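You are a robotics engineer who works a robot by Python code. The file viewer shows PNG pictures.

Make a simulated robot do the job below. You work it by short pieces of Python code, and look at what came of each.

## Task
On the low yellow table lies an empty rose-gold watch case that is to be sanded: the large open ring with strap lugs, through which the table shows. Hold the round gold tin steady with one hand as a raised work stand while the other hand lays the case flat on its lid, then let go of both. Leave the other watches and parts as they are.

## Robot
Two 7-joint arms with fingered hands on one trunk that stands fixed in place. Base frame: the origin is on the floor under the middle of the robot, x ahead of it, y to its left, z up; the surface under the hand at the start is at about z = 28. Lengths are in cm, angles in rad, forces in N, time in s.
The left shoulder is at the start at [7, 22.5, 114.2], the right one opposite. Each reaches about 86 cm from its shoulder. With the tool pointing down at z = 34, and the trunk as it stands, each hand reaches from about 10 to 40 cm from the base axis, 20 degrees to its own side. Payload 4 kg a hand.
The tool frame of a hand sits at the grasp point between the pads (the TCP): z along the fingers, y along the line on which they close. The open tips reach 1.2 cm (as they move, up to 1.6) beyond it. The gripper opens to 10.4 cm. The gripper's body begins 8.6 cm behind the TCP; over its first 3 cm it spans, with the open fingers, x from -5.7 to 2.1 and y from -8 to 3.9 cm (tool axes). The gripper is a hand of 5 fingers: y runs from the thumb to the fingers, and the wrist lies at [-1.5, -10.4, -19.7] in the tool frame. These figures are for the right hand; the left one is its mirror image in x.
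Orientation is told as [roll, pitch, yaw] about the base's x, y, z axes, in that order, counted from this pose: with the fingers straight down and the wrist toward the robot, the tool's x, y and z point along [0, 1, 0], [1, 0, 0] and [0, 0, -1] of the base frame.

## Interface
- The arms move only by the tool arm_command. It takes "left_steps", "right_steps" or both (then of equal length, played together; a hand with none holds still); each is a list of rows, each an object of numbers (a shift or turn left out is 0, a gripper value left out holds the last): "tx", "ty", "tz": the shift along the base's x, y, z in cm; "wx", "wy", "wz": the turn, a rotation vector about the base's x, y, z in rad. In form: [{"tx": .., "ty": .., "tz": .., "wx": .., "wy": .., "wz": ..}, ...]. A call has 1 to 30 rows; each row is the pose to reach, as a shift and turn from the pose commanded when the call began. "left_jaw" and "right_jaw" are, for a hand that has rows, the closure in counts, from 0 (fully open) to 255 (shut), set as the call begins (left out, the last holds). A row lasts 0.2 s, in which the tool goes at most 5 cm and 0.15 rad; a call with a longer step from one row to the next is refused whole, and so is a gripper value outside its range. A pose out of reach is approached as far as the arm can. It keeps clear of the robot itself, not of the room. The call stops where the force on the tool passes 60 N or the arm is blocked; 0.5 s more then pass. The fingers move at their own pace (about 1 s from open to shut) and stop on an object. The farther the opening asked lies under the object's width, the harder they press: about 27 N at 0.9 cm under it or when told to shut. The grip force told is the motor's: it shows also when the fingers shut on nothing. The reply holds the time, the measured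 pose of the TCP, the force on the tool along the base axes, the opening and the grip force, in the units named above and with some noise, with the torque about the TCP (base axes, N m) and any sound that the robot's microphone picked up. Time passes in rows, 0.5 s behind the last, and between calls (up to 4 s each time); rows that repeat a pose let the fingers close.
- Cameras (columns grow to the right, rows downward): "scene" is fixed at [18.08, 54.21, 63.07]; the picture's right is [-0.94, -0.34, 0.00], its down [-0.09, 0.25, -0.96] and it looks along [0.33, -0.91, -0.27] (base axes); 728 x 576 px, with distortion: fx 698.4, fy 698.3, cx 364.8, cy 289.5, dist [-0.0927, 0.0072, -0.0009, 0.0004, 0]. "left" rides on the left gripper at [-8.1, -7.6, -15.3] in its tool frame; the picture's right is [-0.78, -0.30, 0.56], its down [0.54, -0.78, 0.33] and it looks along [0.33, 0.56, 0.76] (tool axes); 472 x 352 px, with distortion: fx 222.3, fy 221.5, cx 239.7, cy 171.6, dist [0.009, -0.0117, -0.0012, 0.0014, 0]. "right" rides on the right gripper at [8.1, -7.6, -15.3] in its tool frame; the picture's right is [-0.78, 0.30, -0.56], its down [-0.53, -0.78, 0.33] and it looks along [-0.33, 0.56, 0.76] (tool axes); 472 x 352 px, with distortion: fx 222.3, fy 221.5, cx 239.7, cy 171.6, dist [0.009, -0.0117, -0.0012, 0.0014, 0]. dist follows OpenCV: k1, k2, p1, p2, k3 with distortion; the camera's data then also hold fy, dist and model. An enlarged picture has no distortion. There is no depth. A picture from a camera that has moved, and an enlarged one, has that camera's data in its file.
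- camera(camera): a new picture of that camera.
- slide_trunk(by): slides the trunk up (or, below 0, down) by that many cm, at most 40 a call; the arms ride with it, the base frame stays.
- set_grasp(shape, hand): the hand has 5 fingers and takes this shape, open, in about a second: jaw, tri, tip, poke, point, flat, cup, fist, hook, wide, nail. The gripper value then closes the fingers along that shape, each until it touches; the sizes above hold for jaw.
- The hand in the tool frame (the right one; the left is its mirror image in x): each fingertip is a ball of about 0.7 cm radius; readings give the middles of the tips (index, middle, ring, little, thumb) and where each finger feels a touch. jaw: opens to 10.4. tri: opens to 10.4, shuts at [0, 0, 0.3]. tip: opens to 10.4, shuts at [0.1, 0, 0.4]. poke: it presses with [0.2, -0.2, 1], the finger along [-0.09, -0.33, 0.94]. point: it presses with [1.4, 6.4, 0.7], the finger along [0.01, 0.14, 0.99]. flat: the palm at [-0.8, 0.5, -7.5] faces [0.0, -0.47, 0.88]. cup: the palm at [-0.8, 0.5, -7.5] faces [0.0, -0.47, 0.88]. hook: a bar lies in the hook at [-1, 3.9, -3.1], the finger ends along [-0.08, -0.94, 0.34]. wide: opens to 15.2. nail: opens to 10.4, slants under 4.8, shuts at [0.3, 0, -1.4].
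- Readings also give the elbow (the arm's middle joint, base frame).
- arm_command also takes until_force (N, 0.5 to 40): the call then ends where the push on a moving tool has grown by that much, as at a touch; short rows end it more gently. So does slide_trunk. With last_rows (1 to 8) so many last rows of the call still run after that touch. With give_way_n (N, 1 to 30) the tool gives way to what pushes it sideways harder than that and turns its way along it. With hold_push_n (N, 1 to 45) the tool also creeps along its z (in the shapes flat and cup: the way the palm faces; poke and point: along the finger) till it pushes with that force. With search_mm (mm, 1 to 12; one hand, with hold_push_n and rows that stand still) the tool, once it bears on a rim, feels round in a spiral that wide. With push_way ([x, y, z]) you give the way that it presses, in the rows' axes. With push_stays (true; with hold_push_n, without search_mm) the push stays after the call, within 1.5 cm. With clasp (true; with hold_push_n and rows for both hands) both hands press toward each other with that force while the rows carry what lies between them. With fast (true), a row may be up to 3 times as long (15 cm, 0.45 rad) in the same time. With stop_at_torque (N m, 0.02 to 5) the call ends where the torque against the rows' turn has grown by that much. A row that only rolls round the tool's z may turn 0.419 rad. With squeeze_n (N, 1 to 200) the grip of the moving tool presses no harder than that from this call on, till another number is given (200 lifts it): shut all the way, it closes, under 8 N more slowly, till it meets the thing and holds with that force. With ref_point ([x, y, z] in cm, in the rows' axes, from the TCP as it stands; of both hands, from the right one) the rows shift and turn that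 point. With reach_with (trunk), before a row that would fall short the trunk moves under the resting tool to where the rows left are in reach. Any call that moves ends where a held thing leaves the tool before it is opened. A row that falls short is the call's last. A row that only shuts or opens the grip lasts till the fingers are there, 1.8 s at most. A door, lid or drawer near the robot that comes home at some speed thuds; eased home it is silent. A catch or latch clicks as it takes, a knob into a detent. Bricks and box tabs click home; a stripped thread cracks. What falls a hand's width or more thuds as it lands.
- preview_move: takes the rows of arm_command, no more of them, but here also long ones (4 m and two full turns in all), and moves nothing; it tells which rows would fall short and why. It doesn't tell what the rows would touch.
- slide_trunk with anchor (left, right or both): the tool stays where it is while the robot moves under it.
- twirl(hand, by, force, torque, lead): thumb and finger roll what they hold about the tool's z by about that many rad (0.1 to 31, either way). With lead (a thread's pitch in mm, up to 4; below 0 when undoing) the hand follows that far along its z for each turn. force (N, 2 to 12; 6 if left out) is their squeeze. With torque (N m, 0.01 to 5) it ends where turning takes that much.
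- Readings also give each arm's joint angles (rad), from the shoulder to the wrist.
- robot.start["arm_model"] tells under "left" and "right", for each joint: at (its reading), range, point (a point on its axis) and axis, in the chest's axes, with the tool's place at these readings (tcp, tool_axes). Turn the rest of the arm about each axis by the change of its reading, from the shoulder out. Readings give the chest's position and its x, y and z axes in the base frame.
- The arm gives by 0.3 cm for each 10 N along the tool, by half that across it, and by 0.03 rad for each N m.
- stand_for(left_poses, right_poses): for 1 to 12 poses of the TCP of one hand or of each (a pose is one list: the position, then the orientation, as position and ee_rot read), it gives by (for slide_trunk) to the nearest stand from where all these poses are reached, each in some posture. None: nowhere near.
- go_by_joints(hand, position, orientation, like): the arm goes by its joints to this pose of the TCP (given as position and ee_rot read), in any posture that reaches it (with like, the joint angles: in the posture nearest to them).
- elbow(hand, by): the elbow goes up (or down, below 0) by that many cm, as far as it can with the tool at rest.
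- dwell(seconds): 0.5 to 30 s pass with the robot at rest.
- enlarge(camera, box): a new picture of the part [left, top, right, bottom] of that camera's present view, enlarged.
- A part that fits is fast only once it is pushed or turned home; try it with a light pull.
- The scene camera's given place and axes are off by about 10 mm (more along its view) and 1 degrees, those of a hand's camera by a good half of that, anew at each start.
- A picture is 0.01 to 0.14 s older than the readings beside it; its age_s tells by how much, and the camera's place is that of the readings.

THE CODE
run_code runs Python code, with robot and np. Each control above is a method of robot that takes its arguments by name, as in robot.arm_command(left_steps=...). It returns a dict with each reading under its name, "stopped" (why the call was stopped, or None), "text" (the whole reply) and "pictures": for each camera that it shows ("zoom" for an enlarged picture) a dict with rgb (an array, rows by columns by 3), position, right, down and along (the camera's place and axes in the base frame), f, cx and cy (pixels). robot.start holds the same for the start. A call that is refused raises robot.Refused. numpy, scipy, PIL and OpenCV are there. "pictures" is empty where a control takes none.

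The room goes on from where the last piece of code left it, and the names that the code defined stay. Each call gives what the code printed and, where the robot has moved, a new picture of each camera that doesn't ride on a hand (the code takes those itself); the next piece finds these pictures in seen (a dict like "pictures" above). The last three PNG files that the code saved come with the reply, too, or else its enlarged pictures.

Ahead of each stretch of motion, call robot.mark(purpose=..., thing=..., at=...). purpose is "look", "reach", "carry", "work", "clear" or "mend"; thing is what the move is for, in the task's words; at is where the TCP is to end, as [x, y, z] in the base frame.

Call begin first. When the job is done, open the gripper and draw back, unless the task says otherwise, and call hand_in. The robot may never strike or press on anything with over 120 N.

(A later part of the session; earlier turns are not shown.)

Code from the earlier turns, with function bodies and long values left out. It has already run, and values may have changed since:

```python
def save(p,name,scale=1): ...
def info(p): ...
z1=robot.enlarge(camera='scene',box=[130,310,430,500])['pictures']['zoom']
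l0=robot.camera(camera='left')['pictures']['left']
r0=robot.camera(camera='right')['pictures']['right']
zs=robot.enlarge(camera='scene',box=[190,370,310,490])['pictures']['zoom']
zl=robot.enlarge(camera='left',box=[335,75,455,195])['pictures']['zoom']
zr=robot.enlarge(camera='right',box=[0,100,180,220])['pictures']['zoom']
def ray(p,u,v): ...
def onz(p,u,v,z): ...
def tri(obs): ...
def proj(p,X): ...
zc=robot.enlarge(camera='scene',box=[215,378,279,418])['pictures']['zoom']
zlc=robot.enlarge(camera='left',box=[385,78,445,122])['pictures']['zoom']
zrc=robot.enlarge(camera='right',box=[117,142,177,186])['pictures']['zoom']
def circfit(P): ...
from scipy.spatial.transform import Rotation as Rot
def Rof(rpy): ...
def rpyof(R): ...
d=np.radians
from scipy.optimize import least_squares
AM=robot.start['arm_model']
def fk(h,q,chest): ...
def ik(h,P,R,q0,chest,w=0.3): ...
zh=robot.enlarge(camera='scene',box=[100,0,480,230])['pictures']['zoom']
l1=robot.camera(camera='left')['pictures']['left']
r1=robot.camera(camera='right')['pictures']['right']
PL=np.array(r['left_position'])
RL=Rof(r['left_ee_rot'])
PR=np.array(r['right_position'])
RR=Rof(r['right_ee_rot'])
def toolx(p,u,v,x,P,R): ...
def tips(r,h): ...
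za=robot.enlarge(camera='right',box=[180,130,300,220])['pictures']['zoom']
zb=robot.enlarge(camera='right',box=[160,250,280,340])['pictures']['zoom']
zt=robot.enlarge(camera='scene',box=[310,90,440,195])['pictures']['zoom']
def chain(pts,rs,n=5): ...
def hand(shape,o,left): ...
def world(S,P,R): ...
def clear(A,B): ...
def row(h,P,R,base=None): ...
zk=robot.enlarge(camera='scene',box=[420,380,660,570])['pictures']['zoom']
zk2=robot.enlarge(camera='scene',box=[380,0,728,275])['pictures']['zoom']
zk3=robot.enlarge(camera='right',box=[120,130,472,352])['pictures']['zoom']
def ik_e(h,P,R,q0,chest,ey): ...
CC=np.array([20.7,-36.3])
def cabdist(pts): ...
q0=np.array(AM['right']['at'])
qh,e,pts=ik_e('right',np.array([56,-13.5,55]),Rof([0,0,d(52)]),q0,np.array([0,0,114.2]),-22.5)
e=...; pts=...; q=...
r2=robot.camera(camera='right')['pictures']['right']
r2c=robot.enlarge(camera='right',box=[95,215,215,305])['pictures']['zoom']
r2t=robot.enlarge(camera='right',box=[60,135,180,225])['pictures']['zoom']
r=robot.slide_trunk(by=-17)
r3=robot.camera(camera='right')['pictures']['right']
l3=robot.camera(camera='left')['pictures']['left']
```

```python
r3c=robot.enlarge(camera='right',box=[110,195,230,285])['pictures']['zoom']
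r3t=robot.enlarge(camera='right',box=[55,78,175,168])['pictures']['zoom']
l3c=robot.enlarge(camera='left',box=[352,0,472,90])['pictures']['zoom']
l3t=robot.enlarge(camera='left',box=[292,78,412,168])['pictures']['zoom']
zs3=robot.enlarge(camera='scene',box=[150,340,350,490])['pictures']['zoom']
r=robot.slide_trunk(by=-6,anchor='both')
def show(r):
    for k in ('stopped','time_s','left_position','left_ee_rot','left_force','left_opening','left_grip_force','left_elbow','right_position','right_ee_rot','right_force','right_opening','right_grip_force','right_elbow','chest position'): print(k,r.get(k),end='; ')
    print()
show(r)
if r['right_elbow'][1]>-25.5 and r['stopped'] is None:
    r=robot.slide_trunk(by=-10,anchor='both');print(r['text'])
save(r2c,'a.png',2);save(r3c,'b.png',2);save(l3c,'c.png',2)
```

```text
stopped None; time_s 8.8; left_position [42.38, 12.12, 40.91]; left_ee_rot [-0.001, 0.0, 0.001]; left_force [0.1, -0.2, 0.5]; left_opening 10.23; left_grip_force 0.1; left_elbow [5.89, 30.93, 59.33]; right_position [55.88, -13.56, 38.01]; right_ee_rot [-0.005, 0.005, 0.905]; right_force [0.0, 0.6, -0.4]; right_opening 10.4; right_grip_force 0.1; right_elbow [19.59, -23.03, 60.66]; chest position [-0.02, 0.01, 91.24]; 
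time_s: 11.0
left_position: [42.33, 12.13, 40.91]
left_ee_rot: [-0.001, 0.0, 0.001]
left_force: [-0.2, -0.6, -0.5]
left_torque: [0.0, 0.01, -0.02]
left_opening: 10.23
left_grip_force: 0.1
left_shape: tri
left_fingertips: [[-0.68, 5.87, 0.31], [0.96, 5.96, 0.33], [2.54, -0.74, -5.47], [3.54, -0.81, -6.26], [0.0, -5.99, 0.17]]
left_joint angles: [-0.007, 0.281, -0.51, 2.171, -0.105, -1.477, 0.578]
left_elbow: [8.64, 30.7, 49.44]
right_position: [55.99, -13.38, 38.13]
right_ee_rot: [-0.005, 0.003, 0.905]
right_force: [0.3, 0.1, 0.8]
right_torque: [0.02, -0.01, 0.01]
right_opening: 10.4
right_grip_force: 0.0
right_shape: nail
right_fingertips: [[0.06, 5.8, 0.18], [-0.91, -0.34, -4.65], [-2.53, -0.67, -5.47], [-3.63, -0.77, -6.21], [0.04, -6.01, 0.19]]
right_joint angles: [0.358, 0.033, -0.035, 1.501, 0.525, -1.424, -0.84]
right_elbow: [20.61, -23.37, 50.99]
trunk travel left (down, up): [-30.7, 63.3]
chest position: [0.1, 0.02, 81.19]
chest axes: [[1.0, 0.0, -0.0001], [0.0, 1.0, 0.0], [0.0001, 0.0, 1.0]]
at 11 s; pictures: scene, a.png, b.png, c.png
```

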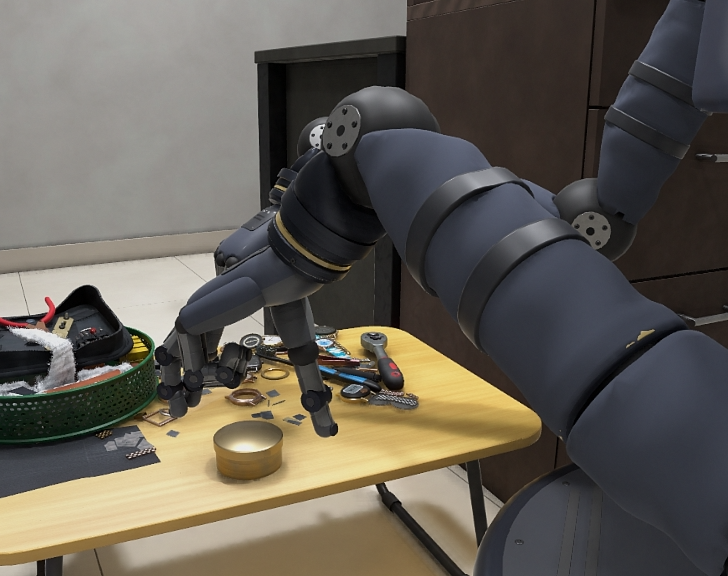

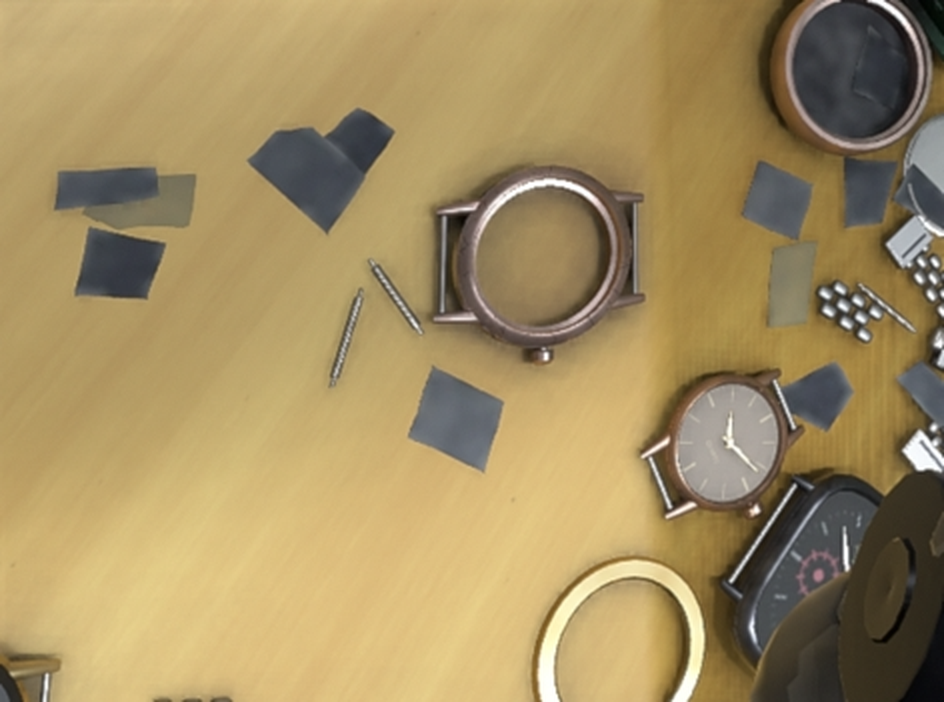

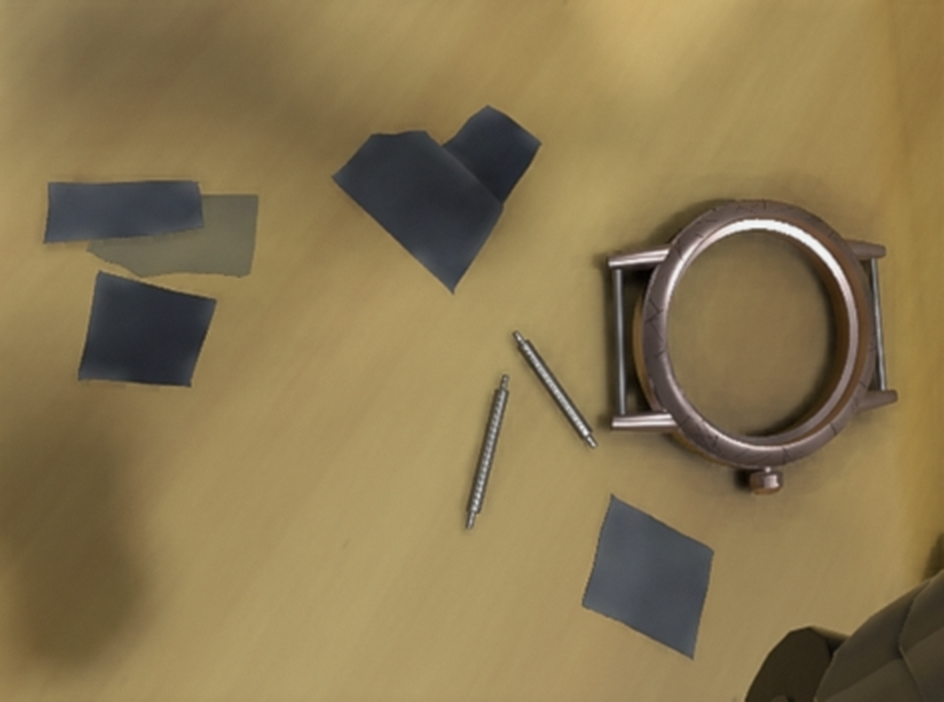

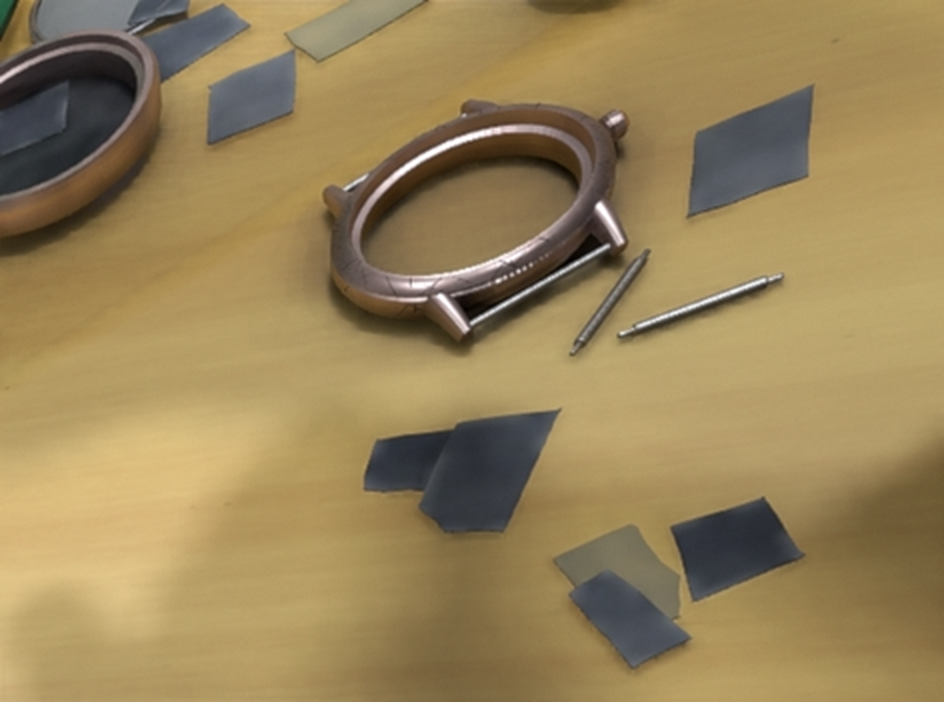

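```python
rd4=r
V={'zrc':(zrc,'right',2),'r2c':(r2c,'right',2),'r3c':(r3c,'right',2),'l3c':(l3c,'left',2),'zlc':(zlc,'left',2),'zc':(zc,'scene',1),'zs':(zs,'scene',1),'zl':(zl,'left',1),'zr':(zr,'right',1),'z1':(z1,'scene',1),'r3':(r3,'right',2),'l3':(l3,'left',2),'r2':(r2,'right',2),'r1':(r1,'right',2),'l1':(l1,'left',2),'zh':(zh,'scene',1),'zt':(zt,'scene',1),'za':(za,'right',2),'zb':(zb,'right',2)}
OBS={'bar1a':dict(zrc=(245,565),r2c=(371,260),r3c=(516,333),l3c=(572,354),zlc=(535,599),zc=(607,387)),
'bar1b':dict(zrc=(428,587),r2c=(421,333),r3c=(595,446),l3c=(648,251),zlc=(642,455),zc=(613,302)),
'bar2a':dict(zrc=(279,604),r2c=(361,290),r3c=(505,376),l3c=(619,336),zlc=(600,582),zc=(649,366)),
'bar2b':dict(r2c=(332,386),r3c=(469,528),l3c=(783,276),zlc=(823,528)),
'A1':dict(zrc=(487,609),r2c=(433,366),r3c=(612,494),l3c=(688,216),zlc=(696,411),zc=(635,279)),
'A2':dict(zrc=(632,573),r2c=(504,401),r3c=(714,550),l3c=(695,133),zlc=(711,280),zc=(574,224)),
'A3':dict(zrc=(697,668),r2c=(485,472),r3c=(693,658),l3c=(814,85),zlc=(871,238),zc=(679,185)),
'A4':dict(r2c=(409,436),r3c=(582,604),l3c=(808,176),zlc=(860,379)),
'H':dict(zrc=(148,583),r2c=(328,234),r3c=(454,293),l3c=(561,408),zlc=(519,679),zc=(638,425)),
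'B1':dict(r2c=(91,227),r3c=(99,271),l3c=(694,601),zs=(603,239)),
'B2':dict(r2c=(166,243),r3c=(217,300),l3c=(671,527),zs=(565,219)),
'B3':dict(r2c=(148,298),r3c=(190,386),l3c=(764,497),zs=(600,207)),
'B4':dict(r2c=(75,295),r3c=(79,379),l3c=(804,556),zs=(637,220)),
'C':dict(z1=(108,354),zl=(96,149),zr=(267,73),r2=(338,374),r3=(415,306),l3=(653,145)),
'D':dict(zs=(153,105),zl=(219,26),zr=(427,134),r2c=(777,200),l3c=(252,98),zlc=(73,95)),
'paper':dict(r1=(117,218),r2=(305,321),r3=(367,229),l3=(605,211),l1=(658,298)),
'tile':dict(r2=(84,247),r3=(65,167),l3=(591,550),l1=(633,546)),
}
def corr(p,c):
    A=np.array([p['right'],p['down'],p['along']]).T
    U,_,Vt=np.linalg.svd(A);A=U@Vt
    q={k:v for k,v in p.items()};q['position']=np.array(p['position'])+A@c[:3]
    B=A@Rot.from_rotvec(c[3:]).as_matrix();q['right'],q['down'],q['along']=B.T;return q
def uv(n,o):
    s=V[n][2];return (np.array(o,float)+.5)/s-.5
rd1={'left_position':PL,'right_position':PR}
KN=[('za',PR+RR@np.array([.08,5.78,.3]),(552,280)),('zb',PR+RR@np.array([0,-6,.22]),(330,420)),
    ('l1',PL+RL@np.array([-.68,5.87,.31]),(458,314)),('l1',PL+RL@np.array([0,-6,.2]),(531,568)),
    ('zh',PL+RL@np.array([0,-6,.2]),(432,381)),('zh',PL+RL@np.array([.96,5.96,.33]),(130,370)),('zt',PR+RR@np.array([0,-6,.22]),(597,492))]
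cams=['left','right','scene']
def bundle(useK=True,sk=0.25):
    names=list(OBS);X0=np.array([tri([(V[n][0],*uv(n,o)) for n,o in OBS[k].items()])[0] for k in names])
    def f(x):
        C={c:x[6*i:6*i+6] for i,c in enumerate(cams)};X=x[18:].reshape(-1,3);res=[]
        CV={n:corr(v[0],C[v[1]]) for n,v in V.items()}
        for k,P in zip(names,X):
            for n,o in OBS[k].items():
                p=CV[n];dist=np.linalg.norm(P-p['position'])
                sg=np.hypot(1.0/V[n][2]*1.3,p['f']*0.03/dist)
                res+=list((proj(p,P)[0]-uv(n,o))/sg)
        if useK:
            for n,P,o in KN:
                p=CV[n];res+=list((proj(p,P)[0]-uv(n,o))/(p['f']*sk/np.linalg.norm(P-p['position'])))
        for c in cams:
            s=1 if c=='scene' else .55
            res+=list(C[c][:3]/(np.array([.7,.7,1.2])*s))+list(C[c][3:]/(d(.7)*s))
        return np.array(res)
    s=least_squares(f,np.r_[np.zeros(18),X0.ravel()]);x=s.x
    cov=np.linalg.inv(s.jac.T@s.jac);sd=np.sqrt(np.diag(cov))
    C={c:x[6*i:6*i+6] for i,c in enumerate(cams)}
    print('rms',np.sqrt((s.fun**2).mean()),'max',abs(s.fun).max())
    for i,c in enumerate(cams):print(c,C[c][:3],np.degrees(C[c][3:]),'sd',sd[6*i:6*i+3])
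    return C,dict(zip(names,x[18:].reshape(-1,3))),sd[18:].reshape(-1,3)
for useK in (False,True):
    C,X,sd=bundle(useK);print({k:v for k,v in X.items() if k in('A1','A3','H','B1','C','D','paper','tile')},sd[4])
```

```text
rms 0.4246887608210433 max 1.6582743121699046
left [ 0.56 -0.03 -0.78] [ 0.34 -0.34  0.4 ] sd [0.21 0.17 0.26]
right [0.48 0.14 1.01] [0.64 0.34 0.27] sd [0.18 0.11 0.26]
scene [ 0.23 -0.57  0.62] [-0.09 -0.24 -0.06] sd [0.4  0.48 0.47]
{'A1': array([ 55.85, -16.17,  27.81]), 'A3': array([ 56.57, -18.61,  27.78]), 'H': array([ 54.12, -12.94,  27.81]), 'B1': array([ 49.82, -11.71,  27.79]), 'C': array([61.31, -3.54, 27.99]), 'D': array([ 64.33, -14.67,  27.84]), 'paper': array([58.86,  2.1 , 28.15]), 'tile': array([40.99, 24.86, -0.28])} [0.07 0.07 0.33]
rms 0.47028045150158826 max 1.8865589530001439
left [ 0.36 -0.04 -1.05] [ 0.31 -0.37  0.27] sd [0.11 0.12 0.12]
right [0.65 0.02 0.82] [0.73 0.28 0.14] sd [0.08 0.06 0.12]
scene [-0.04 -0.6   0.04] [ 0.15 -0.08 -0.31] sd [0.27 0.3  0.34]
{'A1': array([ 55.86, -16.12,  28.12]), 'A3': array([ 56.58, -18.55,  28.1 ]), 'H': array([ 54.14, -12.89,  28.09]), 'B1': array([ 49.83, -11.68,  28.06]), 'C': array([61.35, -3.46, 28.21]), 'D': array([ 64.35, -14.6 ,  28.14]), 'paper': array([58.85,  2.17, 28.41]), 'tile': array([40.89, 24.89, -0.02])} [0.06 0.06 0.16]
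at 11 s; pictures: none, as the robot has not moved
```

```python
T=28.08
def cc(p,cam): return corr(p,C[cam])
def P2(p,cam,u,v,z,s=2): return onz(cc(p,cam),(u+.5)/s-.5,(v+.5)/s-.5,z)
for k,o in {'n1':[(zc,'scene',452,368,1),(zlc,'left',383,540,2),(zrc,'right',270,424,2),(r3c,'right',612,263,2),(r2c,'right',438,212,2),(l3c,'left',465,332,2)],
 'n2':[(zc,'scene',583,292,1),(zlc,'left',603,443,2),(zrc,'right',425,550,2),(r3c,'right',615,423,2),(r2c,'right',436,318,2),(l3c,'left',621,244,2)],
 'f1':[(zc,'scene',112,275,1),(zlc,'left',190,280,2),(zrc,'right',531,183,2),(r3c,'right',882,252,2),(r2c,'right',641,198,2)],
 'f2':[(zlc,'left',390,181,2),(zrc,'right',675,303,2),(r3c,'right',892,397,2),(r2c,'right',641,298,2)],
 'crown':[(zlc,'left',600,258,2),(zrc,'right',623,480,2),(r3c,'right',765,482,2),(r2c,'right',541,356,2),(l3c,'left',616,125,2)]}.items():
    X[k],e=tri([(cc(p,c),(u+.5)/s-.5,(v+.5)/s-.5) for p,c,u,v,s in o]);print(k,X[k],e)
cen=(X['n1']+X['n2']+X['f1']+X['f2'])/4;ax=X['f1']+X['f2']-X['n1']-X['n2'];print('centre',cen,'lug axis',np.degrees(np.arctan2(ax[1],ax[0])))
for h in (2.9,3.1,3.3):
    print('tin S',h,circfit([P2(zs,'scene',u,v,T+h,1) for u,v in [(192,325),(205,355),(250,380),(330,392),(420,382),(490,350),(522,305),(500,268),(440,244),(380,238),(290,249),(220,281)]])[:2])
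save(r3t,'a.png',2);save(l3t,'b.png',2);save(r2t,'c.png',2)
```

```text
n1 [ 56.4  -12.97  28.36] [0.03, 0.04, 0.04, 0.01, 0.05, 0.01]
n2 [ 56.   -15.17  28.35] [0.03, 0.01, 0.03, 0.01, 0.01, 0.0]
f1 [ 60.92 -13.75  28.36] [0.02, 0.01, 0.03, 0.02, 0.04]
f2 [ 60.5  -15.95  28.41] [0.02, 0.04, 0.01, 0.05]
crown [ 58.02 -16.57  28.51] [0.01, 0.03, 0.01, 0.02, 0.01]
centre [ 58.45 -14.46  28.37] lug axis -9.770872461443405
tin S 2.9 (array([50.64, -1.33]), np.float64(3.479))
tin S 3.1 (array([50.44, -0.99]), np.float64(3.457))
tin S 3.3 (array([50.24, -0.65]), np.float64(3.436))
at 11 s; pictures: a.png, b.png, c.png
```

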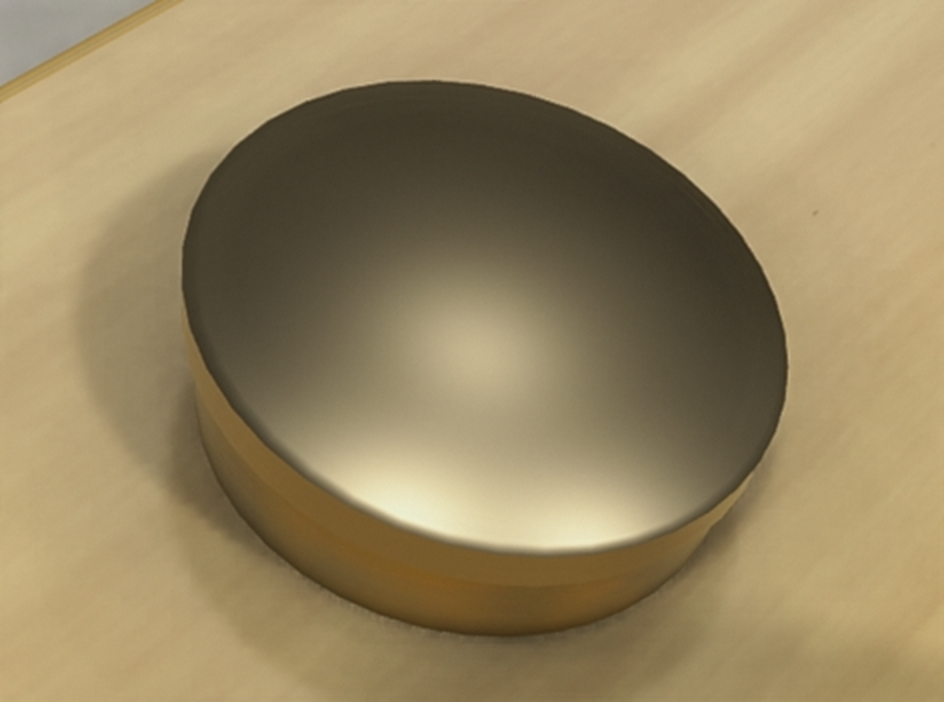

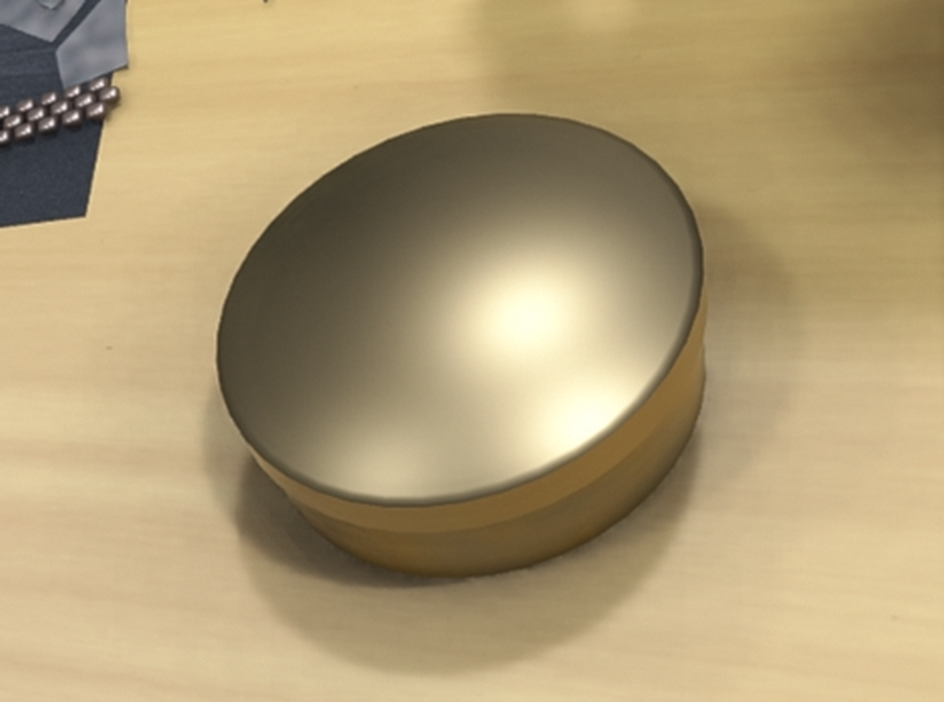

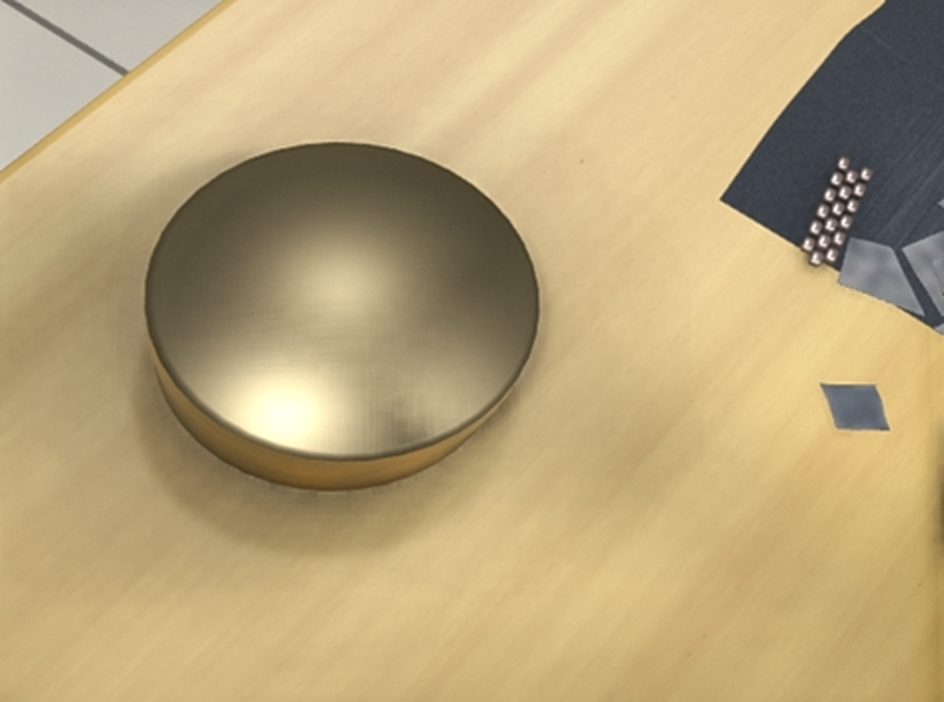

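```python
rims=[(r3t,'right',2,[(182,270),(205,182),(300,106),(420,80),(560,106),(700,192),(775,305),(788,370),(745,480),(640,542),(540,554),(400,528),(280,462),(200,355)]),
(l3t,'left',2,[(217,360),(245,255),(350,160),(500,113),(620,136),(690,205),(704,265),(670,370),(570,456),(420,505),(320,494),(245,440)]),
(r2t,'right',2,[(145,295),(180,208),(260,154),(335,142),(450,170),(520,235),(540,305),(500,398),(420,448),(335,461),(230,432),(165,365)]),
(zs,'scene',1,[(192,325),(205,355),(250,380),(330,392),(420,382),(490,350),(522,305),(500,268),(440,244),(380,238),(290,249),(220,281)])]
def fr(x):
    return np.array([np.linalg.norm(P2(p,c,u,v,x[2],s)[:2]-x[:2])-x[3] for p,c,s,L in rims for u,v in L])
s=least_squares(fr,[50.4,-1,31.1,3.45]);print(s.x,np.abs(s.fun).max(),np.sqrt((s.fun**2).mean()))
tinc=s.x.copy()
bots=[(r3t,'right',2,[(215,462),(290,565),(400,620),(500,634),(600,616),(680,568)]),(l3t,'left',2,[(330,545),(440,576),(560,555),(660,480),(700,410)]),(zs,'scene',1,[(208,470),(230,497),(280,517),(345,523),(420,511),(480,485),(515,445)])]
s=least_squares(lambda x:np.array([np.linalg.norm(P2(p,c,u,v,x[2],s)[:2]-x[:2])-x[3] for p,c,s,L in bots for u,v in L]),[50.4,-1,28.1,3.3]);print(s.x,np.abs(s.fun).max())
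print('skirt',[tri([(cc(zs,'scene'),357,432)]*1+[(cc(r3t,'right'),540/2,586/2)])[0]])
o,dd=ray(cc(zs,'scene'),357,433);t=np.roots([dd[:2]@dd[:2],2*dd[:2]@(o[:2]-tinc[:2]),(o[:2]-tinc[:2])@(o[:2]-tinc[:2])-tinc[3]**2]).min();print('skirt low',o+t*dd)
print('case',circfit([P2(r3c,'right',u,v,T+0.6) for u,v in [(643,335),(655,272),(700,217),(760,199),(825,222),(868,290),(875,340),(858,410),(810,452),(760,464),(700,441),(660,395)]]))
```

```text
[50.39 -0.99 31.19  3.45] 0.08218810624680373 0.03852457778904731
[50.42 -0.93 28.17  3.3 ] 0.0622031895364592
skirt [array([51.38, -2.89, 27.05])]
skirt low [48.79  2.07 30.25]
case (array([ 58.44, -14.43]), np.float64(1.93), array([ 0.02,  0.01,  0.  , -0.  ,  0.  , -0.03, -0.01,  0.05,  0.  ,
       -0.  , -0.04, -0.01]))
at 11 s; pictures: none, as the robot has not moved
```

```python
from scipy.spatial.transform import Slerp
def pose(r,h): return np.array(r[h+'_position']),Rof(r[h+'_ee_rot'])
def ease(n): 
    t=np.arange(1,n+1)/n; return 0.5-0.5*np.cos(np.pi*t)
def line(A,B,n,ctrl=None):
    sl=Slerp([0,1],Rot.from_matrix([A[1],B[1]]));out=[]
    for s in ease(n):
        if ctrl is None: P=A[0]*(1-s)+B[0]*s
        else:
            pts=[A[0]]+[np.array(c,float) for c in ctrl]+[B[0]]
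            while len(pts)>1: pts=[pts[i]*(1-s)+pts[i+1]*s for i in range(len(pts)-1)]
            P=pts[0]
        out.append((P,sl(min(s,1)).as_matrix()))
    return out
def rows(h,path,base): return [row(h,P,R,base) for P,R in path]
def tinclear(A):
    rr=np.hypot(A[:,0]-tinc[0],A[:,1]-tinc[1])-tinc[3];zz=A[:,2]-tinc[2]-.1
    return (np.hypot(np.maximum(rr,0),np.maximum(zz,0))-A[:,3]).min()
Rl=Rof([d(-50),0,d(-10)]);fw=Rl[:,2]*[1,1,0];fw/=np.linalg.norm(fw)
GL=np.array([tinc[0],tinc[1],T+2.15])-0.6*fw
preL=GL-4.0*Rl[:,2]
Rr=Rof([0,0,d(51.5)]);case=np.array([58.45,-14.45,T]);preR=case+[0,0,3.6]
bl,br=pose(r,'left'),pose(r,'right')
pl=line(bl,(preL,Rl),11,ctrl=[preL-5*Rl[:,2]]);pr=line(br,(preR,Rr),11,ctrl=[preR+[0,0,3]])
HLo=hand('tri',10.2,True)
print(GL,preL,[(round(tinclear(world(HLo,P,R)),1),round((world(HLo,P,R)[:,2]-HLo[:,3]).min()-T,1)) for P,R in pl+[(GL,Rl)]])
pv=robot.preview_move(left_steps=rows('left',pl,bl),right_steps=rows('right',pr,br));print(pv['text'])
if 'every row is in reach' in pv['text']:
    robot.mark(purpose='reach',thing='round gold tin (left hand) and rose-gold watch case (right hand)',at=[float(x) for x in preL])
    r=robot.arm_command(left_steps=rows('left',pl,bl),right_steps=rows('right',pr,br),right_jaw=134);print(r['text'])
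    rd5=r
    r5=robot.camera(camera='right')['pictures']['right']; save(r5,'r5.png',2)
    l5=robot.camera(camera='left')['pictures']['left']; save(l5,'l5.png',2)
    s5=robot.enlarge(camera='scene',box=[130,320,370,500])['pictures']['zoom']; save(s5,'s5.png')
```

```text
[50.49 -0.4  30.23] [51.02  2.62 32.8 ] [(np.float64(12.0), np.float64(11.6)), (np.float64(11.0), np.float64(11.0)), (np.float64(9.6), np.float64(10.0)), (np.float64(8.1), np.float64(8.8)), (np.float64(6.7), np.float64(7.5)), (np.float64(5.5), np.float64(6.2)), (np.float64(4.6), np.float64(5.1)), (np.float64(3.9), np.float64(4.2)), (np.float64(3.4), np.float64(3.6)), (np.float64(3.0), np.float64(3.2)), (np.float64(2.9), np.float64(3.1)), (np.float64(0.9), np.float64(0.5))]
every row is in reach
left fingertips at the last pose, as now bent (base frame): [[56.6, 1.0, 33.2], [56.9, 2.0, 31.9], [51.4, 8.6, 34.4], [51.5, 9.8, 34.1], [45.1, 3.6, 32.7]]
right fingertips at the last pose, as now bent (base frame): [[62.1, -10.0, 31.4], [58.9, -15.5, 36.2], [60.0, -16.7, 37.0], [60.8, -17.5, 37.7], [54.7, -19.3, 31.3]]
time_s: 13.6
left_position: [51.02, 2.67, 32.72]
left_ee_rot: [-0.87, -0.003, -0.176]
left_force: [-0.1, -0.4, -0.5]
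left_torque: [0.05, -0.02, 0.01]
left_opening: 10.23
left_grip_force: 0.0
left_shape: tri
left_fingertips: [[-0.68, 5.87, 0.31], [0.96, 5.96, 0.33], [2.54, -0.74, -5.47], [3.54, -0.81, -6.26], [0.0, -5.99, 0.17]]
left_joint angles: [0.168, 0.225, -0.372, 1.377, 1.15, -0.749, -0.003]
left_elbow: [13.85, 29.14, 49.73]
right_position: [58.43, -14.57, 31.46]
right_ee_rot: [0.005, -0.001, 0.908]
right_force: [-0.8, -0.2, -0.3]
right_torque: [-0.02, -0.03, 0.0]
right_opening: 4.94
right_grip_force: 0.1
right_shape: nail
right_fingertips: [[0.13, 3.1, -1.27], [-0.91, -0.34, -4.65], [-2.53, -0.67, -5.47], [-3.69, -0.8, -6.2], [0.15, -3.25, -1.36]]
right_joint angles: [0.452, 0.229, -0.323, 1.197, 0.794, -1.1, -0.81]
right_elbow: [22.68, -29.55, 53.13]
left joints allow a turn about the tool's z of: [1.222, -2.618]
right joints allow a turn about the tool's z of: [1.222, -1.047]
trunk travel left (down, up): [-30.7, 63.3]
chest position: [0.1, 0.02, 81.19]
chest axes: [[1.0, 0.0, -0.0001], [0.0, 1.0, 0.0], [0.0001, 0.0, 1.0]]
at 14 s; pictures: scene, r5.png, l5.png, s5.png
```

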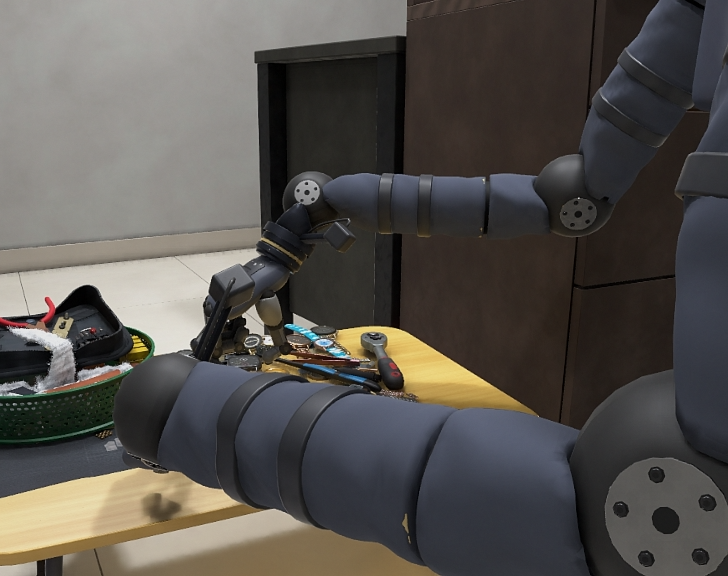

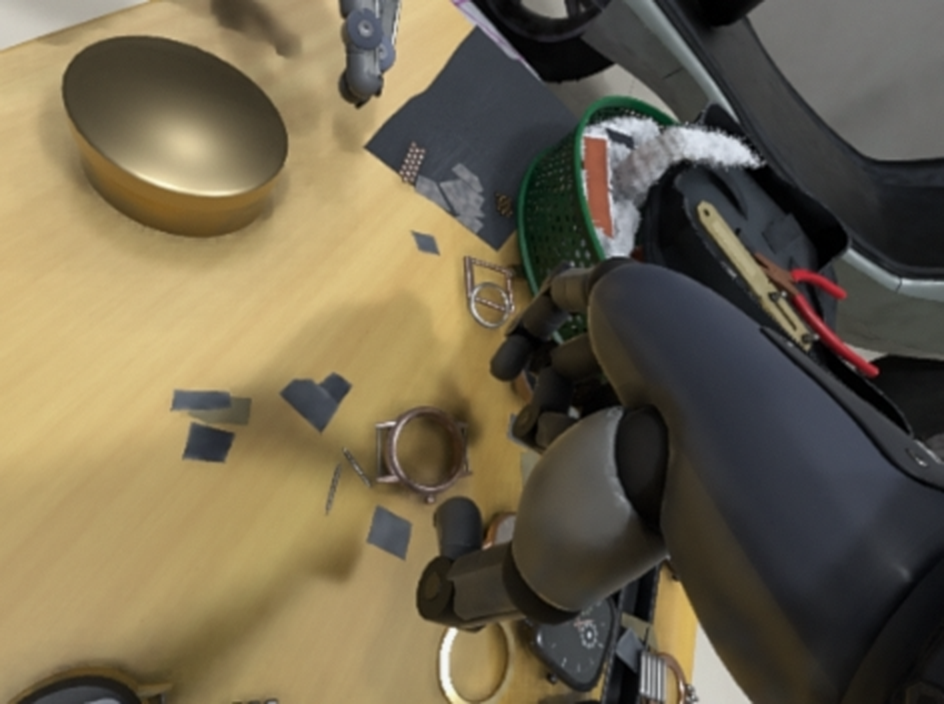

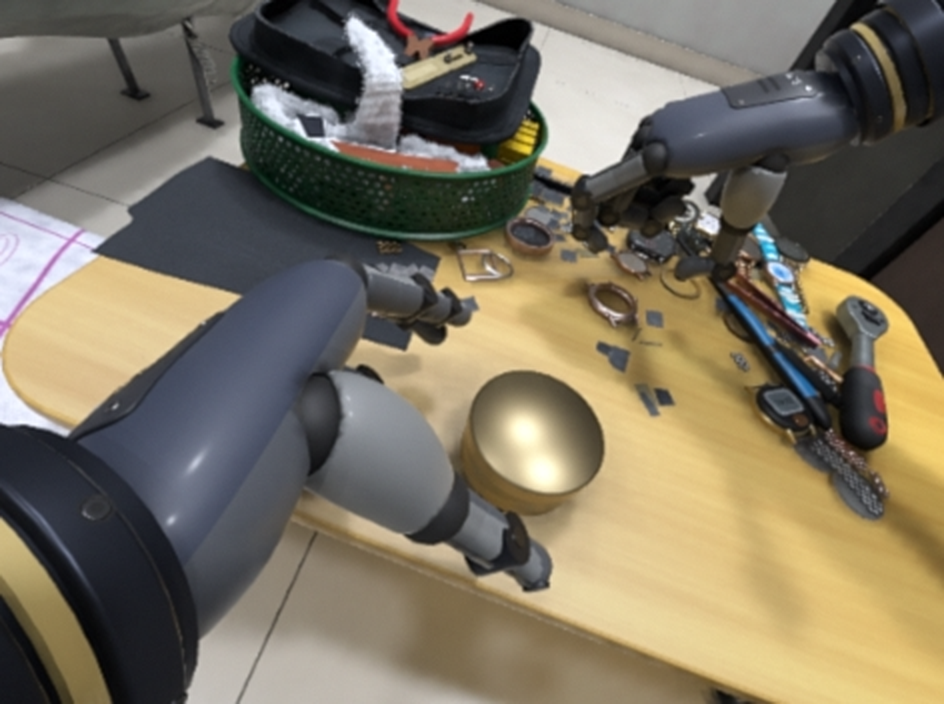

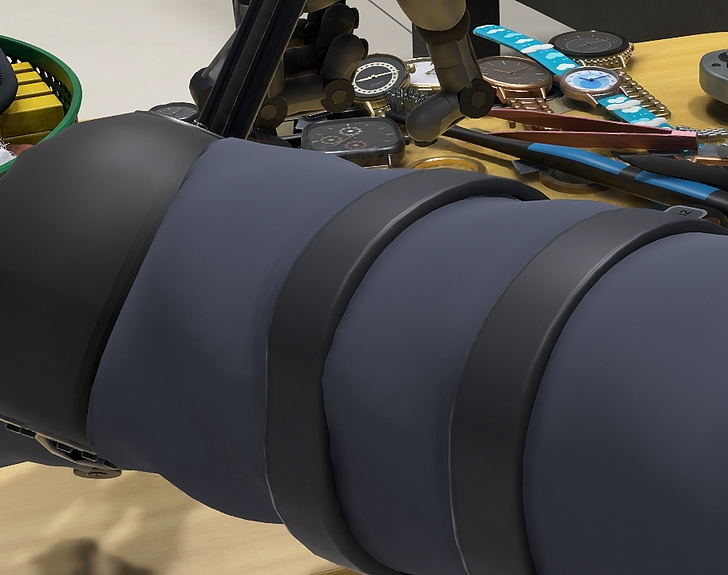

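```python
l5h=robot.enlarge(camera='left',box=[270,55,400,155])['pictures']['zoom']; save(l5h,'a.png',2)
r5c=robot.enlarge(camera='right',box=[150,150,310,320])['pictures']['zoom']; save(r5c,'b.png',2)
s5e=robot.enlarge(camera='scene',box=[480,100,680,300])['pictures']['zoom']; save(s5e,'c.png')
print(proj(cc(l5h,'left'),tips(r,'right'))*2,proj(cc(r5c,'right'),tips(r,'right'))*2, proj(cc(s5e,'scene'),r['right_elbow']),s5e['f'])
a1,a2=onz(cc(zk,'scene'),252,362,0),onz(cc(zk,'scene'),115,247,0);print('foot S',a1,a2)
b1,b2=onz(cc(zk3,'right'),132/2,700/2,0),onz(cc(zk3,'right'),298/2,582/2,0);print('foot R',b1,b2)
for nm,(p,u,v) in {'lo':(zk,428,250),'hi':(zk2,466,5),'mid':(zk2,414,570)}.items():
    for (e1,e2) in ((a1,a2),(b1,b2)):
        o,dd=ray(cc(p,'scene'),u,v);A=np.c_[dd[:2],-(e2-e1)[:2]];s=np.linalg.solve(A,(e1-o)[:2]);print(nm,o+dd*s[0])
```

```text
[[220.12 491.22]
 [466.51 370.93]
 [495.83 295.6 ]
 [515.24 234.9 ]
 [519.84 579.54]] [[559.83 133.48]
 [682.34 278.31]
 [791.49 337.06]
 [880.88 372.84]
 [458.98 445.88]] [[344.38 274.73]] 1956.2
foot S [ 30.5  -47.44  -0.  ] [ 40.52 -57.23   0.  ]
foot R [ 28.42 -45.59   0.  ] [ 42.8  -60.47   0.  ]
lo [ 21.34 -38.49  13.62]
lo [ 21.33 -38.26  13.75]
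hi [ 21.12 -38.27  75.78]
hi [ 21.11 -38.02  75.75]
mid [ 21.12 -38.27  41.87]
mid [ 21.11 -38.02  41.92]
at 14 s; pictures: a.png, b.png, c.png
```

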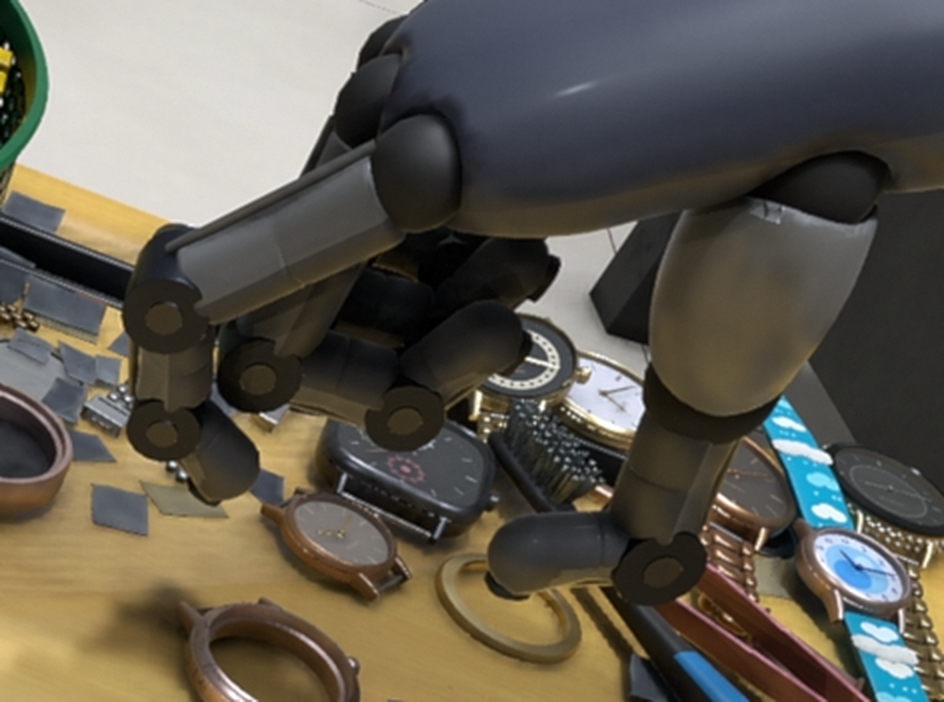

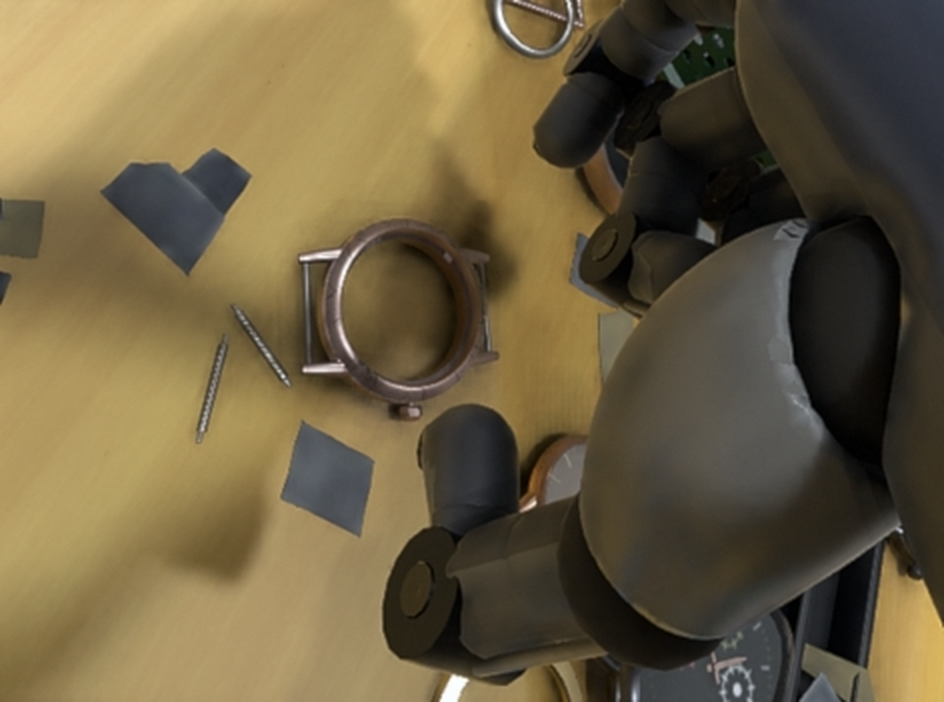

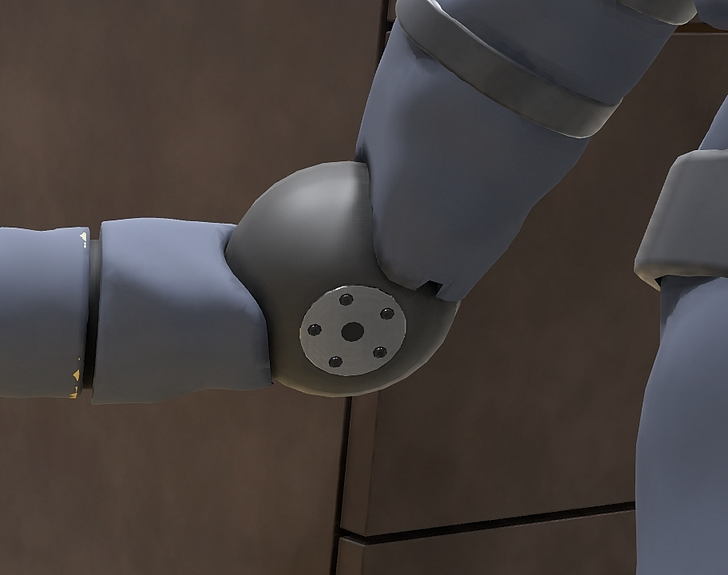

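```python
PR5,RR5=pose(r,'right')
J={}
for nm,(u,v,x) in {'itip':(226,468,.13),'iDIP':(160,432,1.0),'iPIP':(160,314,1.3),'iMCP':(415,172,1.2),'mPIP':(256,378,-.3),'mDIP':(405,421,-.3),'mtip':(487,335,-.9),'ttip':(525,553,.15),'tIP':(660,572,.9),'tMCP':(710,392,.2),'tCMC':(810,205,.2)}.items():
    J[nm]=toolx(cc(l5h,'left'),u/2,v/2,x,PR5,RR5);print(nm,J[nm])
for nm,o in {'itip':((226,468),(568,135)),'ttip':((525,553),(468,450)),'tIP':((660,572),(416,590)),'mDIP':((405,421),(604,243)),'iDIP':((160,432),(583,47))}.items():
    Xp,e=tri([(cc(l5h,'left'),o[0][0]/2,o[0][1]/2),(cc(r5c,'right'),o[1][0]/2,o[1][1]/2)]);print('tri',nm,RR5.T@(Xp-PR5),e)
for k,(u,v) in {'n1':(302,259),'n2':(305,370),'f1':(487,258),'f2':(495,356),'crown':(407,412),'A1':(302,421),'H':(188,274),'bar1a':(233,306)}.items():
    print(k,P2(r5c,'right',u,v,X[k][2])-X[k])
print('tin from l5',circfit([P2(l5,'left',u,v,tinc[2]) for u,v in [(469,420),(485,384),(525,370),(570,386),(600,425),(604,450),(590,481),(552,495),(505,481),(477,450)]])[:2])
```

```text
itip [ 0.13  3.22 -1.81]
iDIP [ 1.    4.93 -2.65]
iPIP [ 1.3   5.91 -5.04]
iMCP [ 1.2   3.05 -8.56]
mPIP [-0.3   3.4  -3.57]
mDIP [-0.3   0.41 -3.64]
mtip [-0.9  -0.3  -5.43]
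ttip [ 0.15 -2.99 -1.97]
tIP [ 0.9  -5.1  -2.88]
tMCP [ 0.2  -3.99 -6.16]
tCMC [ 0.2  -3.34 -9.56]
tri itip [-0.01  3.09 -1.58] [0.14, 0.14]
tri ttip [ 0.03 -3.22 -1.74] [0.17, 0.17]
tri tIP [ 0.63 -5.41 -2.61] [0.15, 0.15]
tri mDIP [-0.28  0.3  -3.49] [0.17, 0.17]
tri iDIP [ 0.58  4.72 -2.21] [0.19, 0.19]
n1 [-0.15 -0.06  0.  ]
n2 [-0.14 -0.05  0.  ]
f1 [-0.13 -0.02  0.  ]
f2 [-0.18 -0.02  0.  ]
crown [-0.22  0.01  0.  ]
A1 [-0.16 -0.04  0.  ]
H [-0.15  0.    0.  ]
bar1a [-0.15 -0.04  0.  ]
tin from l5 (array([50.45, -1.1 ]), np.float64(3.531))
at 14 s; pictures: none, as the robot has not moved
```

```python
V.update({'r5c':(r5c,'right',2),'l5h':(l5h,'left',2),'l5':(l5,'left',2),'r5':(r5,'right',2),'s5e':(s5e,'scene',1)})
l5c=robot.enlarge(camera='left',box=[270,125,370,215])['pictures']['zoom']; save(l5c,'a.png',2)
print({k:np.round(proj(cc(l5c,'left'),X[k])[0]*2) for k in OBS if k not in('tile',)})
print({k:np.round(proj(cc(r5c,'right'),X[k])[0]*2) for k in OBS if k not in('tile',)})
for x in (1.0,1.8):
    print(x,[toolx(cc(l5h,'left'),u/2,v/2,x,PR5,RR5)[1:] for u,v in [(460,222),(520,237),(600,228),(700,208),(770,180),(900,190)]])
print('thenar',[toolx(cc(l5h,'left'),u/2,v/2,.2,PR5,RR5)[1:] for u,v in [(685,213),(652,290),(650,370),(875,225),(835,310),(778,400),(610,510),(705,520)]])
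print('idx',[toolx(cc(l5h,'left'),u/2,v/2,.6,PR5,RR5)[1:] for u,v in [(126,300),(150,245),(215,320),(260,190),(300,285),(130,420)]])
r5l=robot.enlarge(camera='right',box=[140,0,240,70])['pictures']['zoom']; save(r5l,'b.png',2)
print(proj(cc(r5l,'right'),tips(r,'left'))*2)
```

```text
{'bar1a': array([432., 365.]), 'bar1b': array([472., 311.]), 'bar2a': array([461., 367.]), 'bar2b': array([554., 378.]), 'A1': array([492., 299.]), 'A2': array([487., 241.]), 'A3': array([551., 250.]), 'A4': array([556., 313.]), 'H': array([430., 404.]), 'B1': array([536., 614.]), 'B2': array([513., 542.]), 'B3': array([567., 548.]), 'B4': array([599., 610.]), 'C': array([-188.,  223.]), 'D': array([195.,  32.]), 'paper': array([-427.,  393.])}
{'bar1a': array([240., 302.]), 'bar1b': array([296., 382.]), 'bar2a': array([233., 332.]), 'bar2b': array([206., 438.]), 'A1': array([309., 416.]), 'A2': array([380., 456.]), 'A3': array([366., 532.]), 'A4': array([287., 494.]), 'H': array([195., 272.]), 'B1': array([-69., 247.]), 'B2': array([ 20., 271.]), 'B3': array([ -2., 332.]), 'B4': array([-88., 324.]), 'C': array([ 407., -121.]), 'D': array([601., 268.]), 'paper': array([ 283., -319.])}
1.0 [array([ 1.91, -7.95]), array([ 0.89, -8.01]), array([-0.19, -8.53]), array([-1.42, -9.28]), array([-2.12, -9.98]), array([ -3.98, -10.41])]
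1.8 [array([ 2.18, -8.27]), array([ 1.19, -8.33]), array([ 0.14, -8.83]), array([-1.05, -9.55]), array([ -1.72, -10.23]), array([ -3.52, -10.65])]
thenar [array([-1.63, -8.86]), array([-1.94, -7.53]), array([-2.8 , -6.21]), array([-4.47, -9.57]), array([-4.88, -8.13]), array([-5.13, -6.39]), array([-3.85, -3.41]), array([-5.55, -3.79])]
idx [array([ 6.45, -4.74]), array([ 6.44, -5.84]), array([ 4.81, -4.88]), array([ 5.09, -7.3 ]), array([ 3.72, -5.96]), array([ 5.46, -2.47])]
[[  399.86   412.65]
 [  360.66   441.33]
 [ -356.51  -660.14]
 [ -352.73  -712.8 ]
 [-1461.55  -420.25]]
at 14 s; pictures: a.png, b.png
```

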